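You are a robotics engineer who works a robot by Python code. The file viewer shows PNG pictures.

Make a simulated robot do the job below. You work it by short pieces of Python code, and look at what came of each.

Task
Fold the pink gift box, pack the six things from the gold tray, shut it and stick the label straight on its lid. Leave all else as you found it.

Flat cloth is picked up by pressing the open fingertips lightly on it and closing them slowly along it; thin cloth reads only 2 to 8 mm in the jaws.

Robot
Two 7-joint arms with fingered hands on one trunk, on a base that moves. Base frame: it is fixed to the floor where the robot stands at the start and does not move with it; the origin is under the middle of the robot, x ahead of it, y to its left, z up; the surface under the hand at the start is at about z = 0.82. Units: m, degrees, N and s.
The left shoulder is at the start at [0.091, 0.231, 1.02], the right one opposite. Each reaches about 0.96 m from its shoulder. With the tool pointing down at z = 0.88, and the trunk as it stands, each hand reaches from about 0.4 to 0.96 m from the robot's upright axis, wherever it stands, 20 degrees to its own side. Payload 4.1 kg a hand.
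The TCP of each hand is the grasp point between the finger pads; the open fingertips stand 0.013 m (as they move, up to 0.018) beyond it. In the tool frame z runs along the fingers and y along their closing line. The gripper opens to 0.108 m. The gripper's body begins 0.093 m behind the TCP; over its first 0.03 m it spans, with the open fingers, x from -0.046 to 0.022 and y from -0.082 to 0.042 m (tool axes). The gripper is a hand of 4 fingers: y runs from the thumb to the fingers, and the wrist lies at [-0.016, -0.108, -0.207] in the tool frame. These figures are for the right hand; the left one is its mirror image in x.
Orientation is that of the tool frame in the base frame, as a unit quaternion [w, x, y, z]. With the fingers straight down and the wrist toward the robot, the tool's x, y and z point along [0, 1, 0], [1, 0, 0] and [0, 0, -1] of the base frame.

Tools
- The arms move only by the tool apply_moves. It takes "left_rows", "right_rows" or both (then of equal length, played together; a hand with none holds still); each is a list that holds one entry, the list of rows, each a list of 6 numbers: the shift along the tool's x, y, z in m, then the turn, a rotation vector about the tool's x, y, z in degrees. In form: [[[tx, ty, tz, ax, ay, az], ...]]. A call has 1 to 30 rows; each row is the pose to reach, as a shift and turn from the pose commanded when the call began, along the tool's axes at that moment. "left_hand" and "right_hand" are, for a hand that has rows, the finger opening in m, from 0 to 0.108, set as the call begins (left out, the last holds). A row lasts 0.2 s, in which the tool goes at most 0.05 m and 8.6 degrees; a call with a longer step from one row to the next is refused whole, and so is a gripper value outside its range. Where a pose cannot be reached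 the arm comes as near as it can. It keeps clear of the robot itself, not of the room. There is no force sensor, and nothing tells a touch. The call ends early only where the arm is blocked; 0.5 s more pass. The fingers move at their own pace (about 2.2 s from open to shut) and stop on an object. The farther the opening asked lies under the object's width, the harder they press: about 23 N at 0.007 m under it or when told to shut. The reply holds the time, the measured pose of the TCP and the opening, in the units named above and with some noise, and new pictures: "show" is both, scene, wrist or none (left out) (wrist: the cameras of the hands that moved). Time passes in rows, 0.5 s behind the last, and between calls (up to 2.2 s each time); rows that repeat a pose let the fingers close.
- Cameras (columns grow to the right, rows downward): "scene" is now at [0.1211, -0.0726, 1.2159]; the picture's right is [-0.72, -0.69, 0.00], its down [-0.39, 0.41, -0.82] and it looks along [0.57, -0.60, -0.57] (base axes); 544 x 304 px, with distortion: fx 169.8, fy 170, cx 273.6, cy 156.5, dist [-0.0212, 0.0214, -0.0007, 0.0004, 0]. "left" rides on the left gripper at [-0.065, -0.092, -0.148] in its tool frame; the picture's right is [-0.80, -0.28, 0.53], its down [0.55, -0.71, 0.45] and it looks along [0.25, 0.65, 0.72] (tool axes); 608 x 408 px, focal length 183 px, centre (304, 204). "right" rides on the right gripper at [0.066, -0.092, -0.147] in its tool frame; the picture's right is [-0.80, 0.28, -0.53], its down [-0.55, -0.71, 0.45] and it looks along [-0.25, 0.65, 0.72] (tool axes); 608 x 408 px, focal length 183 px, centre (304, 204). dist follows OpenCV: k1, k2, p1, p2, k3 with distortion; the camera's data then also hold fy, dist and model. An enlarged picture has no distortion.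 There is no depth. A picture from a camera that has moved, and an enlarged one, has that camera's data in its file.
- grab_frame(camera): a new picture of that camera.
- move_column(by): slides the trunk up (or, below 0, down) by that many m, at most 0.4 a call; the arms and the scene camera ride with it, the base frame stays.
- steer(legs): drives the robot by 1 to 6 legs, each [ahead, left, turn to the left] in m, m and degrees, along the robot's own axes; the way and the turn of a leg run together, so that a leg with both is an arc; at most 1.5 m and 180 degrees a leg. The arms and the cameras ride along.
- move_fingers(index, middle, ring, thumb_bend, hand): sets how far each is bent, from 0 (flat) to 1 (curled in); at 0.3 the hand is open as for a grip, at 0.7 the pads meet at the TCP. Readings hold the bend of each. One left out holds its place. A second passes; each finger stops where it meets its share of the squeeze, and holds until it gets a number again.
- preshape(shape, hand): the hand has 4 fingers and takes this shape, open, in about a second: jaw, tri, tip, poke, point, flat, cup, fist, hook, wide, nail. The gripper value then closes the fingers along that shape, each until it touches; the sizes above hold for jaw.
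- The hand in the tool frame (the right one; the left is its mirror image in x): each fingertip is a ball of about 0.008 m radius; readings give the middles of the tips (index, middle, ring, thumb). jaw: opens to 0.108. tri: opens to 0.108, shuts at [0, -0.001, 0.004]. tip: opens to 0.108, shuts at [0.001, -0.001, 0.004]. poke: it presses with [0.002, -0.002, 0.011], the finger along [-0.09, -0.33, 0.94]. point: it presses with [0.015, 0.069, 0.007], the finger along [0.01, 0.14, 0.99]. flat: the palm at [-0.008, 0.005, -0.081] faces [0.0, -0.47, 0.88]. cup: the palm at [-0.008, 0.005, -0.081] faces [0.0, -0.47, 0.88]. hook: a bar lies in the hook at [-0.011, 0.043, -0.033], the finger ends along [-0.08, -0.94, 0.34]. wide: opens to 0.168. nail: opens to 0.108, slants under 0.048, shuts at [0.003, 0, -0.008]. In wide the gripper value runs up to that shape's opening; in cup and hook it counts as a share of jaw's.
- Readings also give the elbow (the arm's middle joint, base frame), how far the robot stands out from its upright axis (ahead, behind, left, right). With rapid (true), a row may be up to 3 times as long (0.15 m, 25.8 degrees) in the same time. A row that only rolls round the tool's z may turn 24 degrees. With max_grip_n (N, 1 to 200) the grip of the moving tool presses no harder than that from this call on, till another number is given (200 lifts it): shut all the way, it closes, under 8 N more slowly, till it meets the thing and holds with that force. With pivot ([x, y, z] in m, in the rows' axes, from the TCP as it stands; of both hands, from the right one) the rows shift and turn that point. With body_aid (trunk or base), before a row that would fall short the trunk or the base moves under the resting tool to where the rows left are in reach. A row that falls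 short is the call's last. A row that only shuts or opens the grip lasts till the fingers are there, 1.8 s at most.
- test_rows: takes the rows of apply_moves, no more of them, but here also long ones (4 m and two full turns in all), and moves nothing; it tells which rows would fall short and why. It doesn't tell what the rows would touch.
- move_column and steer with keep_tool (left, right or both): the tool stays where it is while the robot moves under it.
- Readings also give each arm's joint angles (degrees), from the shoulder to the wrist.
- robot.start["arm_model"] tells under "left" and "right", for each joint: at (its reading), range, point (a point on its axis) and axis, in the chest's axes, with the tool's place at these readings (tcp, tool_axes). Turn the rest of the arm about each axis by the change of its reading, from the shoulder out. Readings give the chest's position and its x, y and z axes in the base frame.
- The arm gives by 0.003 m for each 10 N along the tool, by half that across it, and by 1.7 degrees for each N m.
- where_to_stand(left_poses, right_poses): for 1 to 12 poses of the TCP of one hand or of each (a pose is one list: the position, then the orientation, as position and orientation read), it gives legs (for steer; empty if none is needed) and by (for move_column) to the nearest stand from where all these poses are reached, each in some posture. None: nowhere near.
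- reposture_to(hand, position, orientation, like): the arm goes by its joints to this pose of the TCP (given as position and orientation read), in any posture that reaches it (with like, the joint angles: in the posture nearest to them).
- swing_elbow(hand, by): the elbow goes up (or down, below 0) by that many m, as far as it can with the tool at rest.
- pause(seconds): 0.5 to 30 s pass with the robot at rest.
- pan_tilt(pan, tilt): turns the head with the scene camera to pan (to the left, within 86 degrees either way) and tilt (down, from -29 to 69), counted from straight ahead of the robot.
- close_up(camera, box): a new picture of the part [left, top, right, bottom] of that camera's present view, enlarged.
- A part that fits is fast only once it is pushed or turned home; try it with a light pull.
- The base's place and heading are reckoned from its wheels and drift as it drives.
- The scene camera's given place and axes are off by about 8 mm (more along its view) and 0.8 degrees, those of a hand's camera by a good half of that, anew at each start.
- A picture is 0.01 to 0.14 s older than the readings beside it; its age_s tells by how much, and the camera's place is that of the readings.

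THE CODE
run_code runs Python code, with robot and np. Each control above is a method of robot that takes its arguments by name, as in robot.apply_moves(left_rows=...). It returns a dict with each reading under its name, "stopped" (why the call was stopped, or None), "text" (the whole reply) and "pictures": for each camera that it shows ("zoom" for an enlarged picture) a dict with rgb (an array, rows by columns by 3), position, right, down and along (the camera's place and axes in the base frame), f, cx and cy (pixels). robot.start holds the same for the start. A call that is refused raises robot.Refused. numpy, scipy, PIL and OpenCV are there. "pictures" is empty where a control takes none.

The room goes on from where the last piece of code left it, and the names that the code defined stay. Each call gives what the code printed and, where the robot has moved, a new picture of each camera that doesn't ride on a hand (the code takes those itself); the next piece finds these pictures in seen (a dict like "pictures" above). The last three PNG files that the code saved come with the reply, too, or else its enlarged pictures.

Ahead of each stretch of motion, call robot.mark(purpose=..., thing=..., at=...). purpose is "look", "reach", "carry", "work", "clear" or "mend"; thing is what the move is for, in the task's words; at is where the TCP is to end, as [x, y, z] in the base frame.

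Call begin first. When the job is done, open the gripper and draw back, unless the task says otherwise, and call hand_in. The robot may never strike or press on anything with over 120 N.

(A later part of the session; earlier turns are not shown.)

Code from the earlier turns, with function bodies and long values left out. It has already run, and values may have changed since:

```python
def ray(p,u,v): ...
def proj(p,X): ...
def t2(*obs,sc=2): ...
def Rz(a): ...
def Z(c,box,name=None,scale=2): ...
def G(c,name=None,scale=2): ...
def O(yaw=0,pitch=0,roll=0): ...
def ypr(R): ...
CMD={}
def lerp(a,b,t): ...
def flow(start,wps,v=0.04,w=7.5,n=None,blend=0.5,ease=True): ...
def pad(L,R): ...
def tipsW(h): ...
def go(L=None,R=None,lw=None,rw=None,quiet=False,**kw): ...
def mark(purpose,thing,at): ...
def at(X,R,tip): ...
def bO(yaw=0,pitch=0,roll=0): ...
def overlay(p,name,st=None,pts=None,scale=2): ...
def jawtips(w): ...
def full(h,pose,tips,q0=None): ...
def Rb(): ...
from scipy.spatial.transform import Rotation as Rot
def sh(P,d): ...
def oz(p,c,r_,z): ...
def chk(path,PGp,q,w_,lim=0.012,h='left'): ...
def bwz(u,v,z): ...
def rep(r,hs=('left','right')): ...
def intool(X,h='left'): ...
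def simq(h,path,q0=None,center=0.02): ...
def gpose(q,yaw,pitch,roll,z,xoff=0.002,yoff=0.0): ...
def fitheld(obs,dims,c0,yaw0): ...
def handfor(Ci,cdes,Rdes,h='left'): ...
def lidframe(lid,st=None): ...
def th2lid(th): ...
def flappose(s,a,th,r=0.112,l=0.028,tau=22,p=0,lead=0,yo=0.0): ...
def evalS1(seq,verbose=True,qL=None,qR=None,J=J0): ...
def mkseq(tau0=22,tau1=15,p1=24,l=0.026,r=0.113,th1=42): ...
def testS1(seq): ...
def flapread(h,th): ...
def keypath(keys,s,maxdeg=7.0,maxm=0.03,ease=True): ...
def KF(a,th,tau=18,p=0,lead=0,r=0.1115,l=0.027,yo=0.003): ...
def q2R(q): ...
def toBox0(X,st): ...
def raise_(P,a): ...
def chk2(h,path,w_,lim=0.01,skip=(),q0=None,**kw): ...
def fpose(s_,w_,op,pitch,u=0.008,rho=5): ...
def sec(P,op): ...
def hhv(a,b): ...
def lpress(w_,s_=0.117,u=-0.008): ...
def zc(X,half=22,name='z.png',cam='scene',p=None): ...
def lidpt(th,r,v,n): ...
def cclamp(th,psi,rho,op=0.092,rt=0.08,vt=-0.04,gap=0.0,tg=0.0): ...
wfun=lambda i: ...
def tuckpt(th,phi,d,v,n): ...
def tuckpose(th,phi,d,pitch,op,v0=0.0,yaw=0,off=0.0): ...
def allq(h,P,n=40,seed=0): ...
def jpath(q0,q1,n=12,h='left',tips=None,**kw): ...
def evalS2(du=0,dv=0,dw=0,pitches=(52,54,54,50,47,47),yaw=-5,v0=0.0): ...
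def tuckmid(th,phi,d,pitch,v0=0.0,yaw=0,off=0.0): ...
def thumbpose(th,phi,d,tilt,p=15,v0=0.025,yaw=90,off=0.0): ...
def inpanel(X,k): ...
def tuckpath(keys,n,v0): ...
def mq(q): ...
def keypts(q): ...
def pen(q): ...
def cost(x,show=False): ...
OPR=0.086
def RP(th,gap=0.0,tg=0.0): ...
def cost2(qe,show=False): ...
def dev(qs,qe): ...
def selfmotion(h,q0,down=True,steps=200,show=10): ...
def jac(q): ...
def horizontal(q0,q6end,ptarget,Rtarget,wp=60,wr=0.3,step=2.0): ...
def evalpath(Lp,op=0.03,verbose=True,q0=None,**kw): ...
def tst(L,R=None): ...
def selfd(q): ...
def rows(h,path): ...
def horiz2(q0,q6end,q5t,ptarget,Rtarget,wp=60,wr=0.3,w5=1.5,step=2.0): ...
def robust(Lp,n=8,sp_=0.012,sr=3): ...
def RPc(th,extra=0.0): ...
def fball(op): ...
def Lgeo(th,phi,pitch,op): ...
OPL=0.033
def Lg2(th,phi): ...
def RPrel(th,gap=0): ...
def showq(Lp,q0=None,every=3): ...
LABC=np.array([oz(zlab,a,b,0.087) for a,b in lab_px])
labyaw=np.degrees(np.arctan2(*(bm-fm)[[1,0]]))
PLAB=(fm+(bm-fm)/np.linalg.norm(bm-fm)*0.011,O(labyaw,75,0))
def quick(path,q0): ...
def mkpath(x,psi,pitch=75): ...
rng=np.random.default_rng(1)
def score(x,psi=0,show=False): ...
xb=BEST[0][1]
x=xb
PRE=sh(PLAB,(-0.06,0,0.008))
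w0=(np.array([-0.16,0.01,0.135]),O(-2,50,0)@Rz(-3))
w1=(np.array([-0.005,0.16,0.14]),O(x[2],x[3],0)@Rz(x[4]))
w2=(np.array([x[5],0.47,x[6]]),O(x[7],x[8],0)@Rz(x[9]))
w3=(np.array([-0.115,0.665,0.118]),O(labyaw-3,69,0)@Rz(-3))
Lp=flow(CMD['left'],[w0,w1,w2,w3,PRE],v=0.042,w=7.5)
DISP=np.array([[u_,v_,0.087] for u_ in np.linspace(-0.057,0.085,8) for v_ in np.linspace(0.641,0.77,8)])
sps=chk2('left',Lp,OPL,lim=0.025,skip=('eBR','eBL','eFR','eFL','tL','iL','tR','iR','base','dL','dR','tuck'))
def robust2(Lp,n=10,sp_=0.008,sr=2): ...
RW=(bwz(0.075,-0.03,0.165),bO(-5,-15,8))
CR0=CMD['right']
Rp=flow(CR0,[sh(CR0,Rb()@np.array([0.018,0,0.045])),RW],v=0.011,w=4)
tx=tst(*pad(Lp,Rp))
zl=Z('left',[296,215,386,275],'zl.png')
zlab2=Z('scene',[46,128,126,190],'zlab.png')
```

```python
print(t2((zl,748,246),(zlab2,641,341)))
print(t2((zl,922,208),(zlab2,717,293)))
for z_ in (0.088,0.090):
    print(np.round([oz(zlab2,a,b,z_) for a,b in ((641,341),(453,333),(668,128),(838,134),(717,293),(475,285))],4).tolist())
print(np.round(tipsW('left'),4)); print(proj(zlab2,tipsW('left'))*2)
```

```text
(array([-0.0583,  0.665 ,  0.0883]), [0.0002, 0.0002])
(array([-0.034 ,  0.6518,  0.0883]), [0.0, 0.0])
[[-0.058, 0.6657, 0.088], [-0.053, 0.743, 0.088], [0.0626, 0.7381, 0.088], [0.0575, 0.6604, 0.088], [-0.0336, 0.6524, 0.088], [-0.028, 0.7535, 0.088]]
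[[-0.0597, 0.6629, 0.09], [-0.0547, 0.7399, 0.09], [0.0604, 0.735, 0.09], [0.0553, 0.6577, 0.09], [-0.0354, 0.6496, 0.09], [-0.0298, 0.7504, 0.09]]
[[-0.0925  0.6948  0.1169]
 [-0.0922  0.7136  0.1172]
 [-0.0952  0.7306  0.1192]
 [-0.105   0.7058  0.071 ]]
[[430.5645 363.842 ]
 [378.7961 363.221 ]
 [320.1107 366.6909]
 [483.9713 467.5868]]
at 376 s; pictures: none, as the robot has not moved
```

```python
LABC=np.array([[-0.058,0.6655,0.088],[-0.053,0.7425,0.088],[0.0626,0.738,0.088],[0.0575,0.6604,0.088]]); labyaw=-3.0
GLAB=at((-0.0430,0.7035,0.0885),O(labyaw,77,0),[0,-0.0025,0.003])
CL0=CMD['left']
La=flow(CL0,[sh(GLAB,(-0.025,0.001,0.001)),GLAB],v=0.016,w=4); print(len(La))
sps=chk2('left',La,OPL,lim=0.03)
for sp in sps[-1:]: print([(n,np.round(X,3)) for n,X,r_ in sp if n in('t3','i8','m8','r8','flange','cam')])
Rp=flow(CMD['right'],[(bwz(0.072,-0.028,0.145),bO(-3,-12,7))],v=0.01,w=3,n=len(La))
tx=tst(La,Rp); print(tx); assert 'short' not in tx
mark('reach',"label",GLAB[0])
go(L=La,R=Rp,rw=0.004)
zl=Z('left',[276,195,386,285],'zl.png'); zlab2=Z('scene',[56,128,136,190],'zlab.png')
print(np.round(tipsW('left'),4))
```

```text
5
  q end [  6.  37.  29.  50. -22.  58.  56.]
[('i8', array([-0.037,  0.694,  0.114])), ('m8', array([-0.036,  0.713,  0.114])), ('r8', array([-0.039,  0.731,  0.115])), ('t3', array([-0.048,  0.705,  0.068])), ('flange', array([-0.218,  0.729,  0.058])), ('cam', array([-0.222,  0.643,  0.03 ]))]
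every row is in reach
t 377.4 stopped None chest z 1.1919
  l [-0.0439  0.7037  0.0906] [-3.2 76.8 -0.1] err mm [ 1.4  0.  -1. ] deg 0.2 w 0.0344 wide [0.57, 0.58, 0.58, 0.57]
     tips [[-0.0088, 0.0236, 0.0042], [0.01, 0.0238, 0.0036], [0.0269, 0.0248, -0.0005], [0.0018, -0.0241, 0.0035]] q [5.5, 37.2, 28.6, 51.3, -21.1, 57.0, 56.1] elb [-0.48  0.47  0.08]
  r [ 0.0468 -0.111   0.144 ] [ -2.6 -12.3   7.1] err mm [ 1.5 -0.2 -1. ] deg 0.4 w 0.0549 jaw [0.54, 0.54, 0.55, 0.44]
     tips [[0.0083, 0.0289, 0.0037], [-0.01, 0.0284, 0.0046], [-0.0271, 0.0294, 0.0], [-0.0036, -0.0403, 0.0031]] q [108.3, 48.7, -117.1, 89.6, -84.1, 40.8, -113.7] elb [-0.19 -0.38  0.54]
[[-0.035   0.6944  0.1126]
 [-0.0345  0.7132  0.1129]
 [-0.0373  0.7303  0.1148]
 [-0.0459  0.7056  0.0663]]
at 378 s; pictures: scene, zl.png, zlab.png
```

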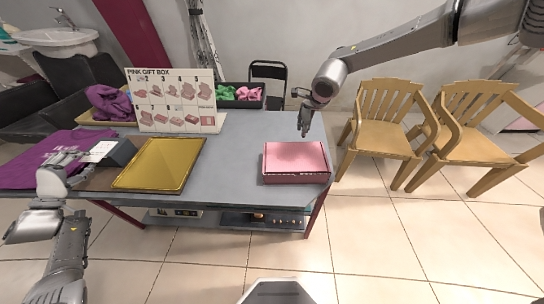

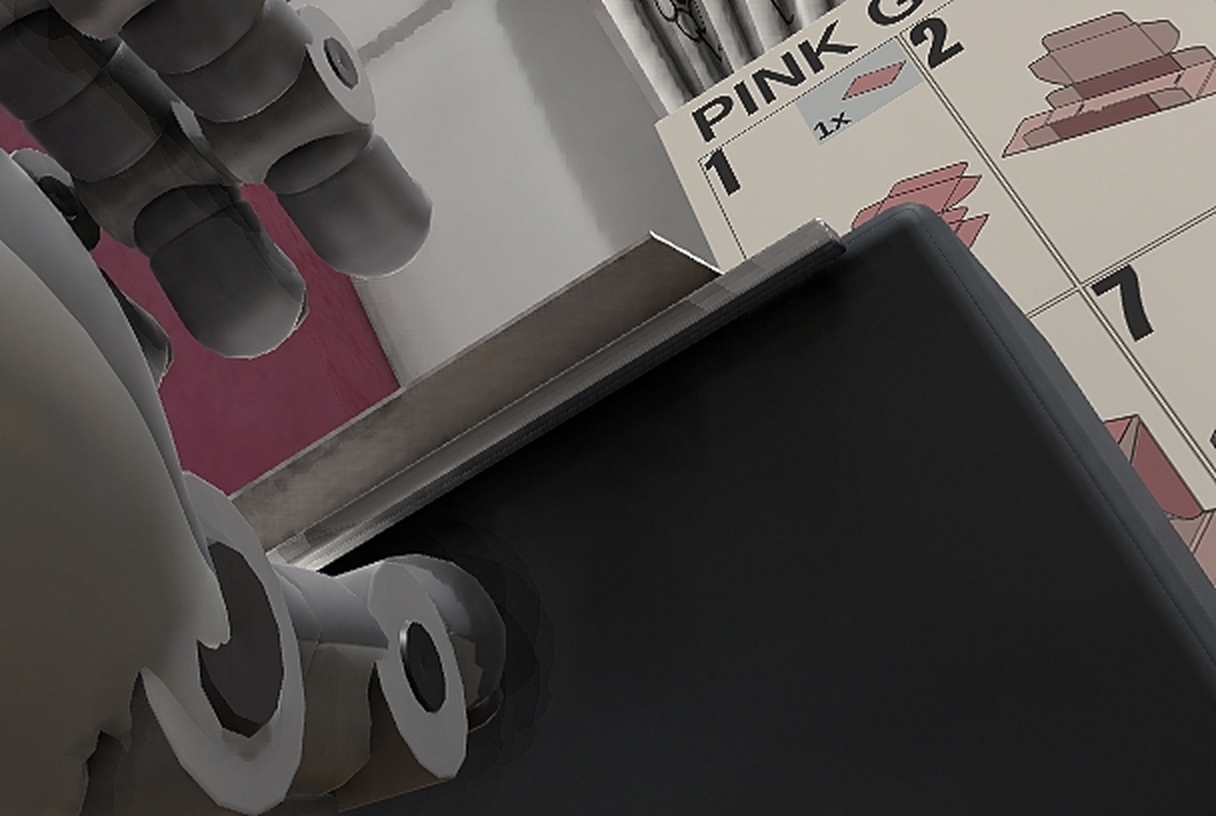

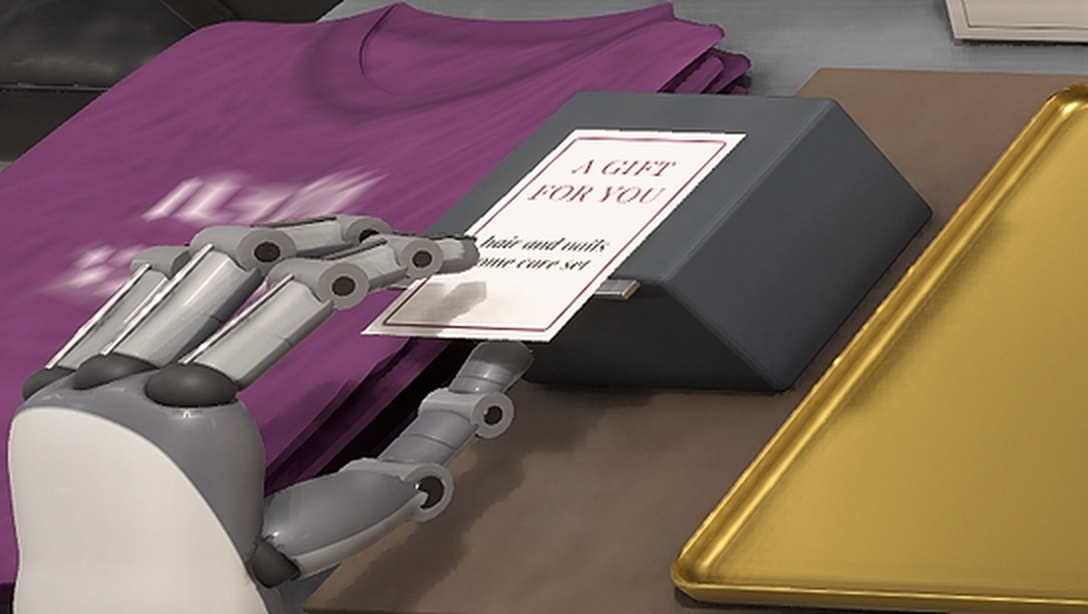

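```python
G2=sh(GLAB,(-0.001,0,0.0003))
P1=(G2[0]+np.array([-0.012,0.0006,0.018]),O(labyaw,77,0))
Lf=[GLAB]+[lerp(G2,P1,t) for t in (0.08,0.28,0.55,0.82,1.0)]
mark('work',"label",P1[0])
go(L=Lf,lw=0.0)
zl=Z('left',[276,175,406,285],'zl.png'); zlab2=Z('scene',[56,124,136,186],'zlab.png')
print(np.round(tipsW('left'),4))
```

```text
t 381.4 stopped None chest z 1.1919
  l [-0.0585  0.7046  0.1087] [-2.9 76.7 -0.1] err mm [-0.1  0.4 -1.2] deg 0.4 w 0.0 wide [0.7, 0.71, 0.73, 0.7]
     tips [[-0.0076, 0.0034, 0.0054], [0.0096, 0.0054, 0.0037], [0.0278, -0.0029, -0.0019], [-0.0003, -0.007, 0.0024]] q [2.7, 37.5, 29.8, 56.8, -21.4, 54.3, 58.7] elb [-0.49  0.47  0.08]
  r [ 0.0468 -0.1106  0.1437] [ -2.6 -12.3   7.1] err mm [ 1.5  0.2 -1.3] deg 0.4 w 0.0045 jaw [0.68, 0.69, 0.68, 0.68]
     tips [[0.0083, 0.0094, 0.0052], [-0.0099, 0.01, 0.0043], [-0.0266, 0.0107, -0.0001], [0.0019, -0.0111, 0.0028]] q [108.2, 48.6, -117.1, 89.5, -84.1, 40.8, -113.7] elb [-0.19 -0.39  0.54]
[[-0.0528  0.6967  0.1108]
 [-0.0532  0.714   0.1131]
 [-0.0596  0.7325  0.1063]
 [-0.0578  0.7043  0.1013]]
at 381 s; pictures: scene, zl.png, zlab.png
```

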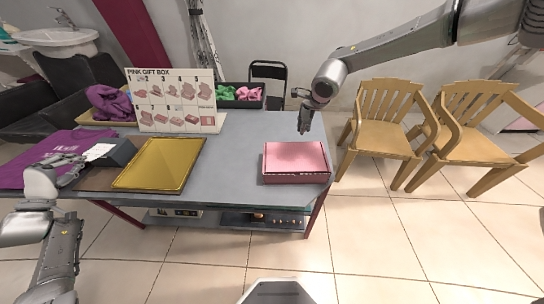

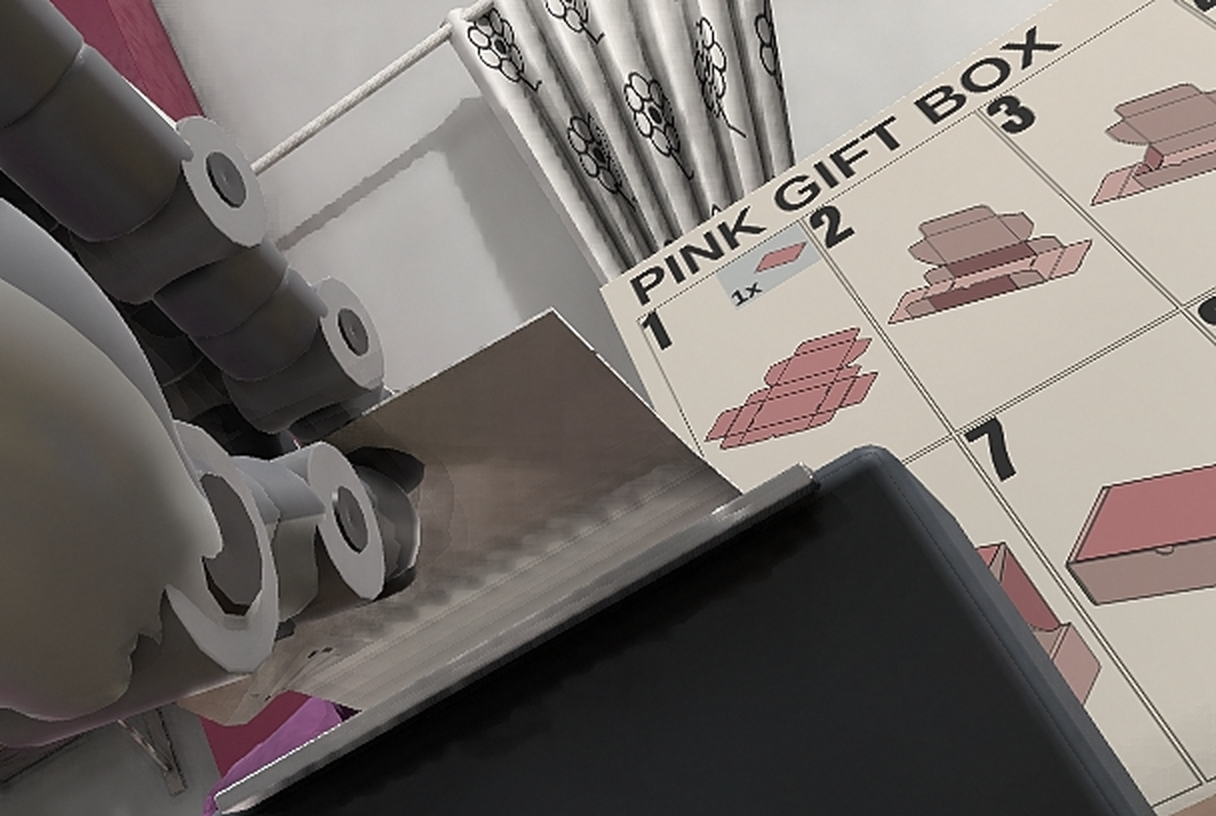

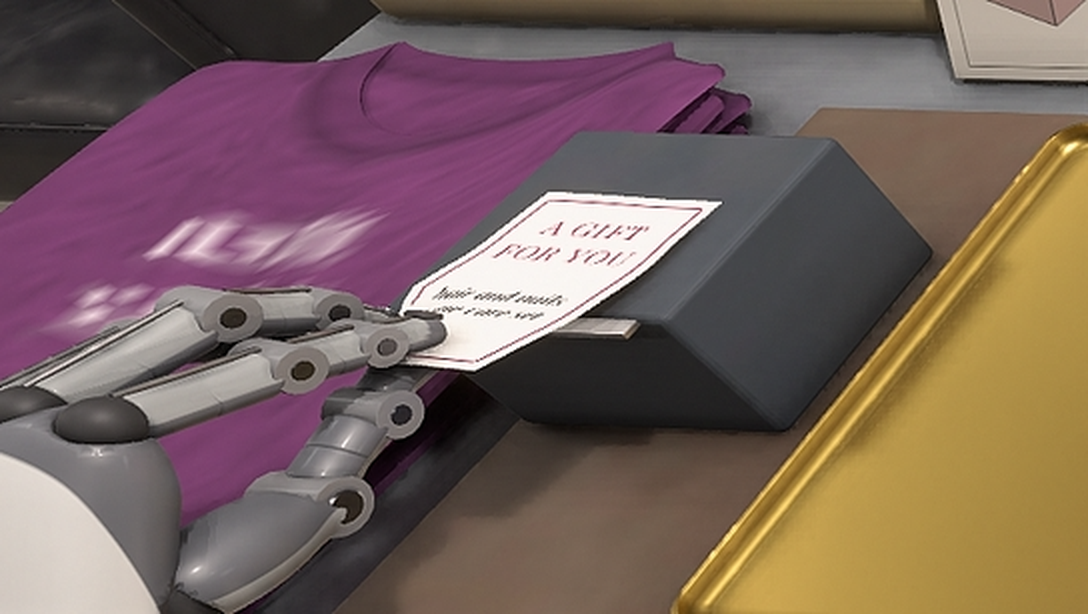

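```python
CL0=CMD['left']
P2=(np.array([-0.085,0.675,0.185]),O(labyaw-3,74,0))
Lf=flow(CL0,[sh(CL0,(-0.02,0,0.04)),P2],v=0.018,w=4)
tx=tst(Lf); print(len(Lf),tx); assert 'short' not in tx
mark('carry',"label",P2[0])
go(L=Lf)
zl=Z('left',[256,175,426,305],'zl.png'); zlab2=Z('scene',[36,110,136,186],'zlab.png'); zr=Z('right',[0,0,200,134],'zr.png')
```

```text
7 every row is in reach
t 383.2 stopped None chest z 1.1923
  l [-0.0852  0.6763  0.1845] [-6.  74.2 -0. ] err mm [-0.2  1.3 -0.5] deg 0.2 w 0.0 wide [0.7, 0.71, 0.73, 0.7]
     tips [[-0.0088, 0.0029, 0.0052], [0.0096, 0.0046, 0.0047], [0.0279, -0.0035, -0.0019], [-0.0018, -0.0052, 0.0015]] q [-6.0, 40.1, 31.3, 75.7, -24.9, 43.9, 71.0] elb [-0.55  0.48  0.09]
  r [ 0.047  -0.1105  0.1435] [ -2.6 -12.3   7.1] err mm [ 1.7  0.2 -1.5] deg 0.4 w 0.0045 jaw [0.68, 0.69, 0.68, 0.68]
     tips [[0.0083, 0.0094, 0.0052], [-0.0099, 0.01, 0.0043], [-0.0266, 0.0107, -0.0001], [0.0019, -0.0111, 0.0028]] q [108.2, 48.5, -117.1, 89.4, -84.1, 40.8, -113.7] elb [-0.19 -0.39  0.54]
at 383 s; pictures: scene, zl.png, zlab.png, zr.png
```

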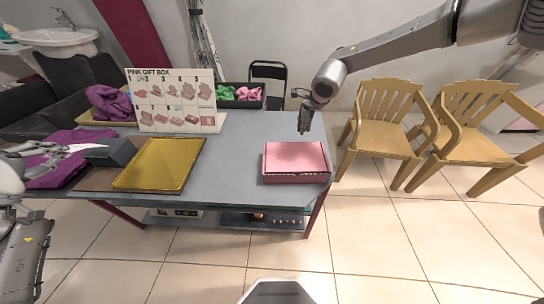

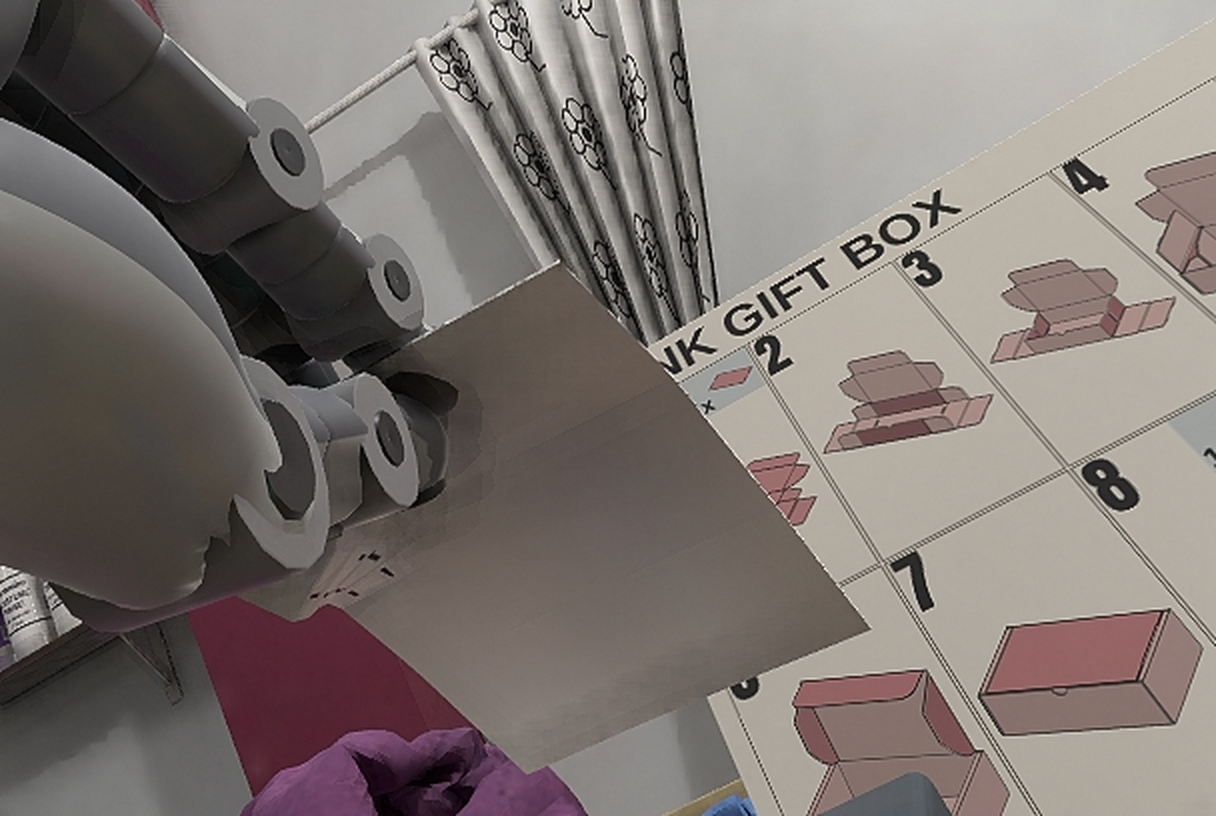

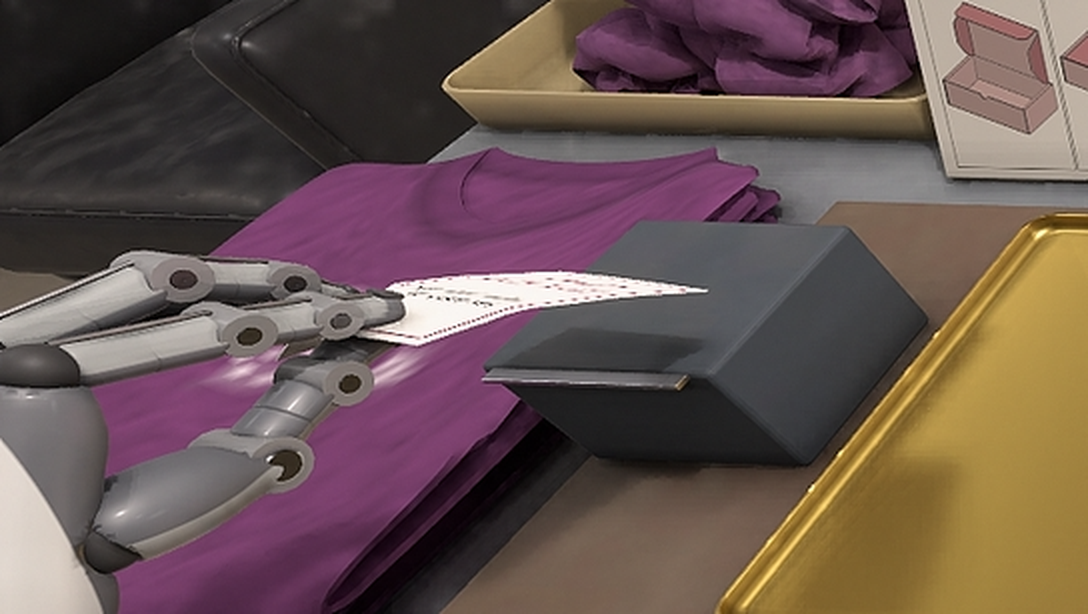

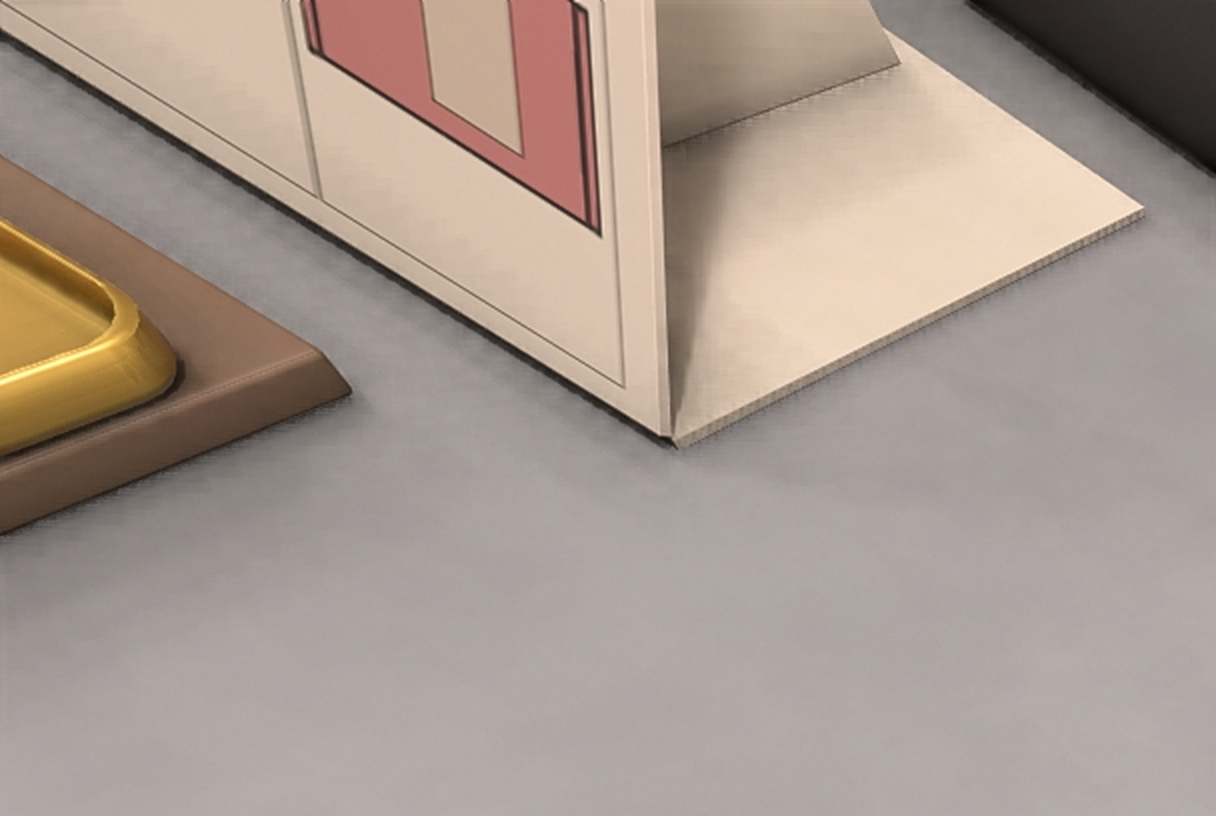

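```python
FRp,e1=t2((zl,559,260),(zlab2,418,346)); BRp,e2=t2((zl,869,629),(zlab2,707,290))
print(np.round(FRp,4),e1,np.round(intool(FRp,'left'),4)); print(np.round(BRp,4),e2,np.round(intool(BRp,'left'),4),np.linalg.norm(FRp-BRp))
o_,d_=ray(zl,528/2-.25,772/2-.25); s=np.linspace(0.2,0.4,2001); X=o_+s[:,None]*d_; dd=np.linalg.norm(X-BRp,axis=1)
i=np.where(np.diff(np.sign(dd-0.0765)))[0]; print([(np.round(X[k],4),np.round(intool(X[k],'left'),4),np.round(proj(zlab2,X[k:k+1])*2)) for k in i])
za=Z('left',[276,225,336,280],'za.png'); zb_=Z('scene',[44,138,84,162],'zb.png')
```

```text
[-0.0999  0.6367  0.1864] [0.0008, 0.0008] [-0.041  -0.001  -0.0107]
[-0.0067  0.6274  0.1244] [0.0012, 0.0012] [-0.0405 -0.0352  0.0963] 0.11230341603165699
[(array([-0.0592,  0.6828,  0.1294]), array([ 0.0092, -0.0462,  0.0392]), array([[504., 367.]])), (array([0.0077, 0.7024, 0.127 ]), array([ 0.0357, -0.0309,  0.1018]), array([[571., 268.]]))]
at 383 s; pictures: za.png, zb.png
```

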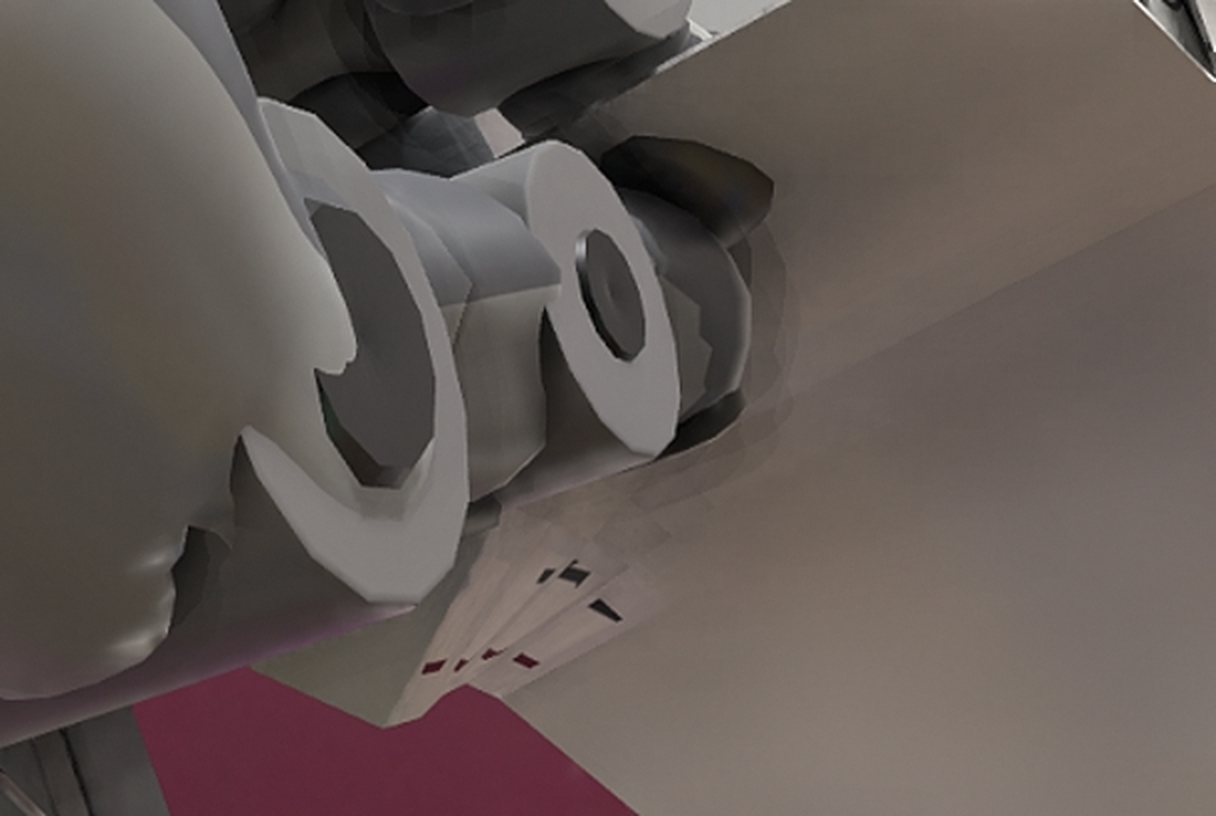

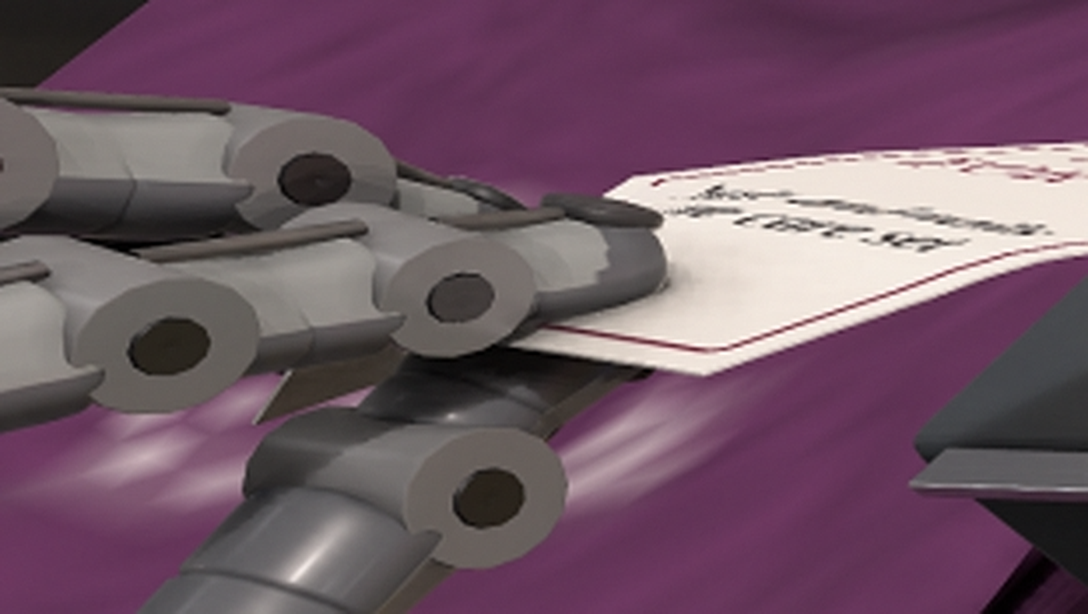

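```python
mark('mend',"label",CMD['left'][0])
r=robot.move_fingers(ring=0.62,hand='left'); rep(r,('left',))
zl=Z('left',[256,175,426,305],'zl.png'); zlab2=Z('scene',[36,125,116,175],'zlab.png')
```

```text
t 384.2 stopped None chest z 1.1923
  l [-0.0851  0.6765  0.1845] [-6.  74.4 -0.1] err mm [-0.1  1.5 -0.5] deg 0.4 w 0.0 fingers [0.7, 0.71, 0.65, 0.7]
     tips [[-0.0088, 0.0029, 0.0052], [0.0096, 0.0046, 0.0047], [0.028, 0.0147, -0.0001], [-0.0017, -0.0068, 0.0029]] q [-6.0, 40.1, 31.4, 75.6, -24.9, 44.0, 71.0] elb [-0.55  0.49  0.09]
at 384 s; pictures: scene, zl.png, zlab.png
```

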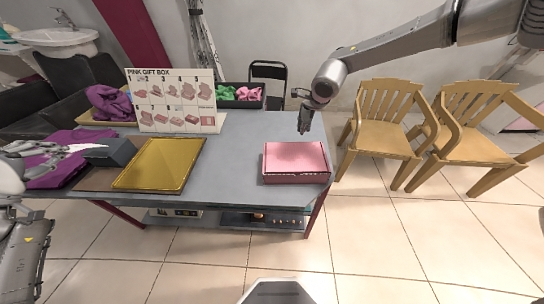

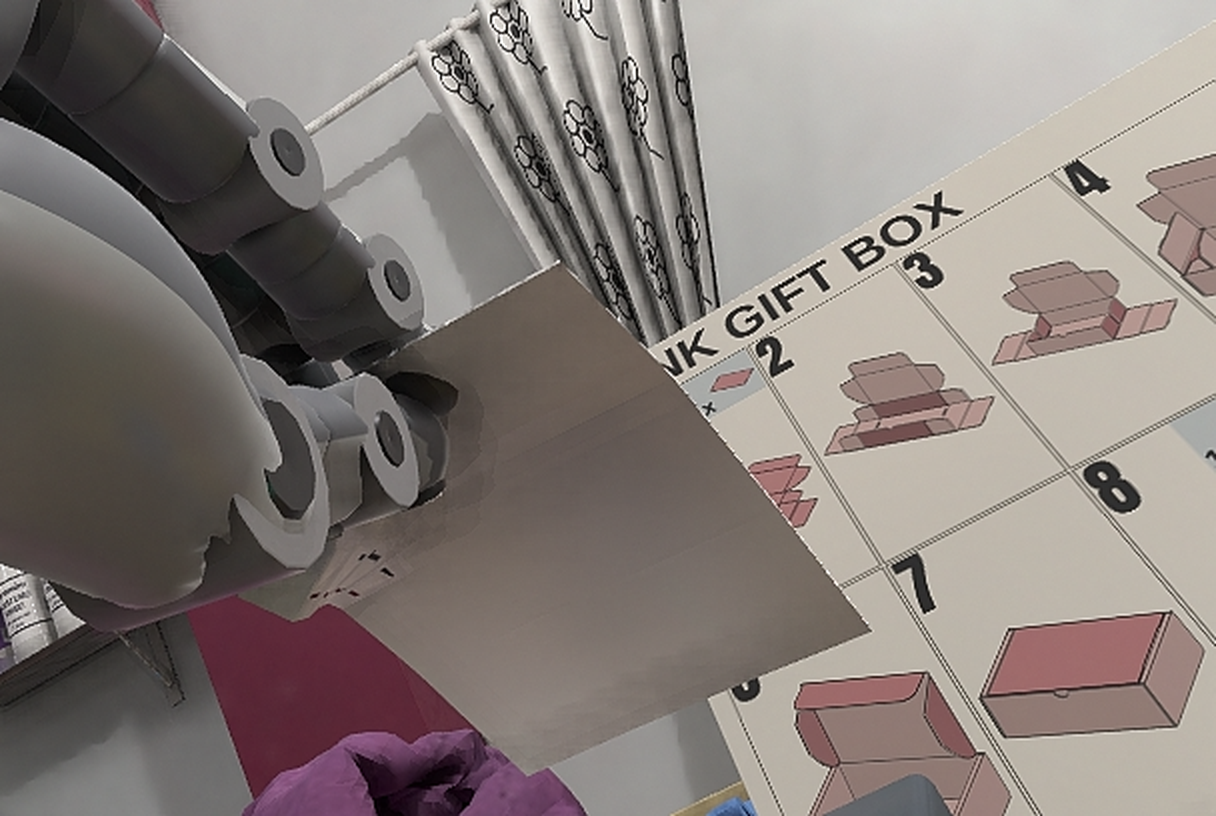

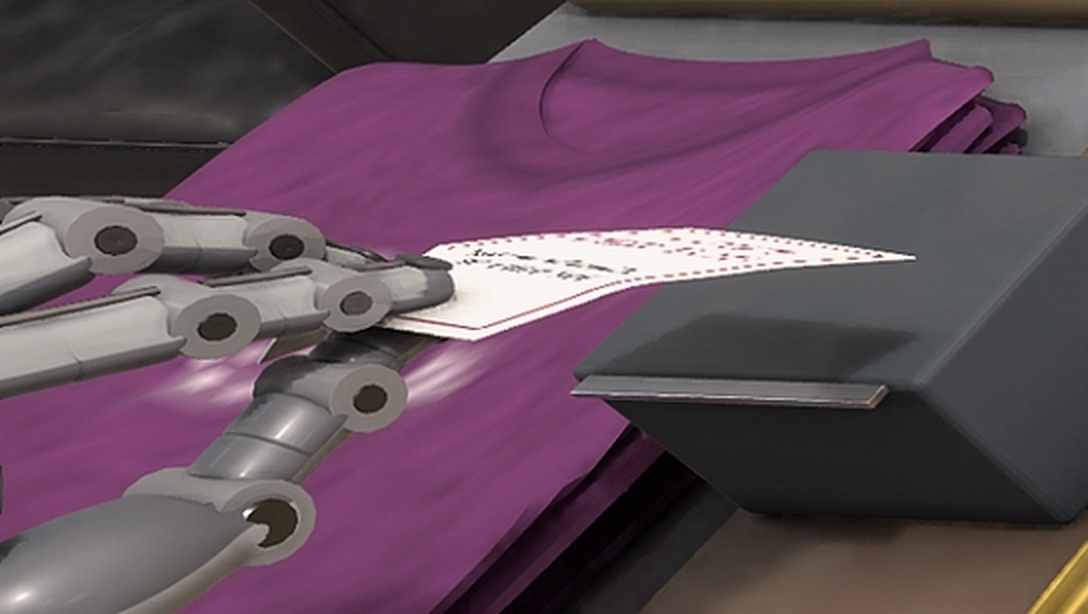

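```python
pr=G('right','r.png'); z1=Z('scene',[252,122,352,198],'z1.png')
FRp,e1=t2((zl,559,261),(zlab2,472,339)); BRp,e2=t2((zl,871,631),(zlab2,914,258)); print(np.round(intool(FRp,'left'),4),np.round(intool(BRp,'left'),4),e1,e2)
LT=np.array([[-0.041,-0.001,-0.0107],[0.0355,-0.015,-0.0107],[0.0357,-0.033,0.099],[-0.0405,-0.034,0.097]])
def labpts(P):
    pit=ypr(P[1])[1]; dr=np.cos(np.radians(90-pit))/np.cos(np.radians(16))
    out=[]
    for s in np.linspace(0,1,6):
        for xx in (-0.041,-0.003,0.0355): out.append(P[0]+P[1]@np.array([xx,-0.001-0.033*dr*s**1.7,-0.0107+0.109*s]))
    return np.array(out)
x=xb; CL0=CMD['left']
PP=(bwz(-0.042,-0.017,0.150),bO(0,78,0))
w2=(np.array([-0.005,0.47,0.205]),O(x[7],x[8]+2,0)@Rz(x[9])); w1=(np.array([-0.03,0.19,0.205]),O(x[2],x[3]+4,0)@Rz(x[4])); w0=(np.array([-0.075,-0.02,0.18]),O(0,70,0))
Lp=flow(CL0,[w2,w1,w0,PP],v=0.036,w=6); print(len(Lp))
qq=showq(Lp,every=3); print(robust2(Lp))
spR,_,_=full('right',CMD['right'],jawtips(0.005)); RC=np.array([a[1] for a in spR]); RR=np.array([a[2] for a in spR])
for i,P in enumerate(Lp):
    X=labpts(P); 
    if i%2==0 or i>len(Lp)-6: print(i,np.round(P[0],3),'label low %.3f far u %.3f'%(X[:,2].min(),X[:,0].max()),'to R %.3f'%(np.linalg.norm(X[:,None]-RC[None],axis=2)-RR).min())
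print(tst(Lp))
```

```text
[-0.0407 -0.0008 -0.0104] [-0.0406 -0.036   0.0957] [0.0011, 0.0011] [0.0012, 0.0012]
24
0 [-0.08  0.66  0.19] [-7, 41, 30, 79, -27, 40, 74] elb [-0.56  0.49  0.09] 
3 [-0.04  0.56  0.2 ] [-13, 50, 17, 95, -33, 19, 92] elb [-0.59  0.53  0.13] 
6 [-0.02  0.46  0.2 ] [-12, 66, 1, 109, -34, -3, 108] elb [-0.57  0.58  0.22] 
9 [-0.02  0.35  0.2 ] [-1, 76, -22, 124, -30, -31, 111] elb [-0.52  0.59  0.27] 
12 [-0.03  0.25  0.2 ] [16, 66, -43, 136, -27, -59, 100] elb [-0.44  0.56  0.21] 
15 [-0.04  0.14  0.2 ] [25, 46, -57, 135, -41, -77, 88] elb [-0.37  0.47  0.12] 
18 [-0.06  0.04  0.19] [29, 29, -69, 123, -62, -83, 83] elb [-0.34  0.37  0.08] 
21 [-0.07 -0.06  0.16] [32, 15, -76, 104, -77, -86, 88] elb [-0.32  0.28  0.06] 
23 [-0.07 -0.1   0.15] [34, 10, -77, 94, -81, -86, 93] elb [-0.31  0.24  0.06] 
max dq 10 margin 7
[(-85, 10), (-89, 8), (-88, 6), (-89, 6), (-82, 9), (-86, 7), (-86, 7), (-85, 8), (-85, 6), (-81, 10)]
0 [-0.078  0.657  0.187] label low 0.123 far u 0.008 to R 0.669
2 [-0.053  0.592  0.193] label low 0.118 far u 0.025 to R 0.602
4 [-0.029  0.526  0.199] label low 0.115 far u 0.038 to R 0.535
6 [-0.016  0.457  0.203] label low 0.114 far u 0.045 to R 0.467
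8 [-0.013  0.386  0.205] label low 0.114 far u 0.043 to R 0.399
10 [-0.019  0.316  0.205] label low 0.113 far u 0.037 to R 0.332
12 [-0.026  0.246  0.204] label low 0.113 far u 0.029 to R 0.266
14 [-0.035  0.177  0.201] label low 0.112 far u 0.023 to R 0.205
16 [-0.048  0.107  0.195] label low 0.111 far u 0.017 to R 0.154
18 [-0.062  0.039  0.187] label low 0.112 far u 0.012 to R 0.098
19 [-0.069  0.005  0.183] label low 0.113 far u 0.009 to R 0.073
20 [-0.072 -0.029  0.175] label low 0.111 far u 0.009 to R 0.049
21 [-0.072 -0.063  0.164] label low 0.105 far u 0.014 to R 0.037
22 [-0.07  -0.089  0.154] label low 0.098 far u 0.018 to R 0.042
23 [-0.069 -0.101  0.15 ] label low 0.096 far u 0.020 to R 0.040
every row is in reach
at 384 s; pictures: scene, r.png, z1.png
```

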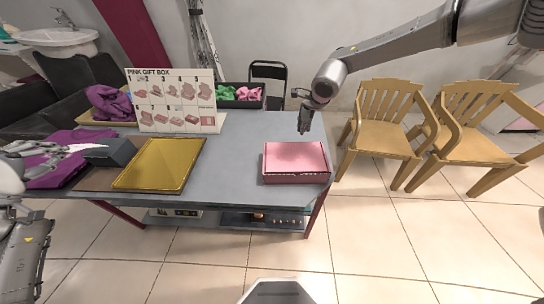

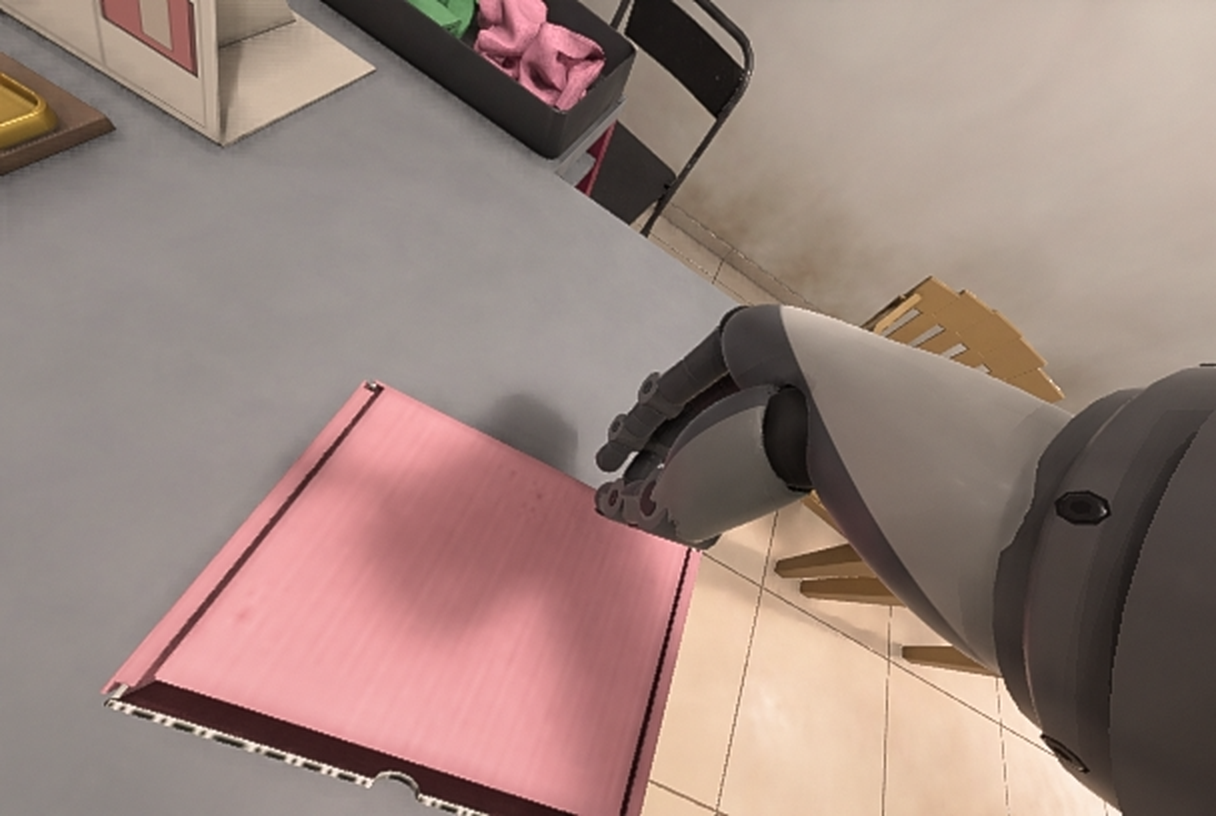

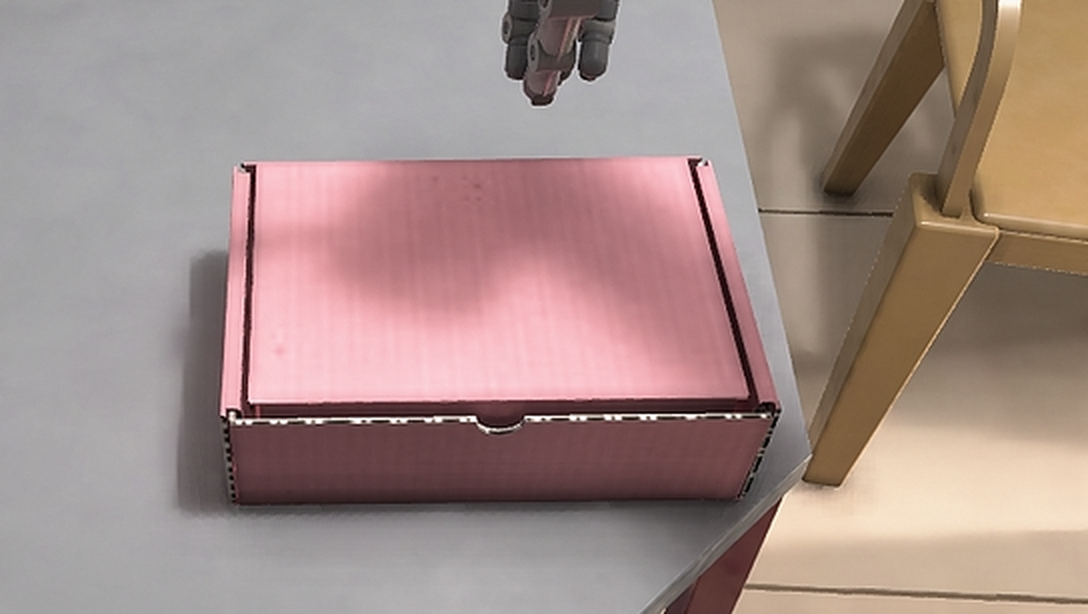

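```python
PP=(bwz(-0.040,-0.017,0.154),bO(0,78,0)); w0=(np.array([-0.075,-0.02,0.185]),O(0,70,0)); w1=(np.array([-0.022,0.19,0.205]),O(x[2],x[3]+4,0)@Rz(x[4]))
Lp=flow(CL0,[w2,w1,w0,PP],v=0.036,w=6)
tx=tst(Lp); print(len(Lp),tx); assert 'short' not in tx and simq('left',Lp)[-1][0][5]<-60
mark('carry',"label",PP[0])
go(L=Lp)
zr=Z('right',[40,170,380,408],'zr.png'); z1=Z('scene',[252,122,352,198],'z1.png'); zl=Z('left',[256,175,456,335],'zl.png')
```

```text
24 every row is in reach
t 390.2 stopped None chest z 1.1922
  l [-0.0661 -0.1003  0.1528] [ 0.5 78.1  0.1] err mm [ 0.7  0.3 -1.2] deg 0.1 w 0.0 fingers [0.7, 0.71, 0.65, 0.71]
     tips [[-0.0088, 0.0029, 0.0052], [0.0096, 0.0046, 0.0047], [0.0273, 0.0168, -0.0004], [-0.0006, -0.0051, 0.0018]] q [33.8, 10.5, -76.8, 95.4, -81.0, -86.2, 91.6] elb [-0.31  0.25  0.06]
  r [ 0.0476 -0.1128  0.1449] [ -2.6 -12.4   7.2] err mm [ 2.3 -2.  -0.1] deg 0.4 w 0.0045 jaw [0.68, 0.69, 0.68, 0.68]
     tips [[0.0083, 0.0094, 0.0052], [-0.0099, 0.01, 0.0043], [-0.0266, 0.0107, -0.0001], [0.0019, -0.0111, 0.0028]] q [108.3, 48.5, -117.2, 89.6, -84.2, 40.8, -113.5] elb [-0.19 -0.38  0.54]
at 390 s; pictures: scene, zr.png, z1.png, zl.png
```

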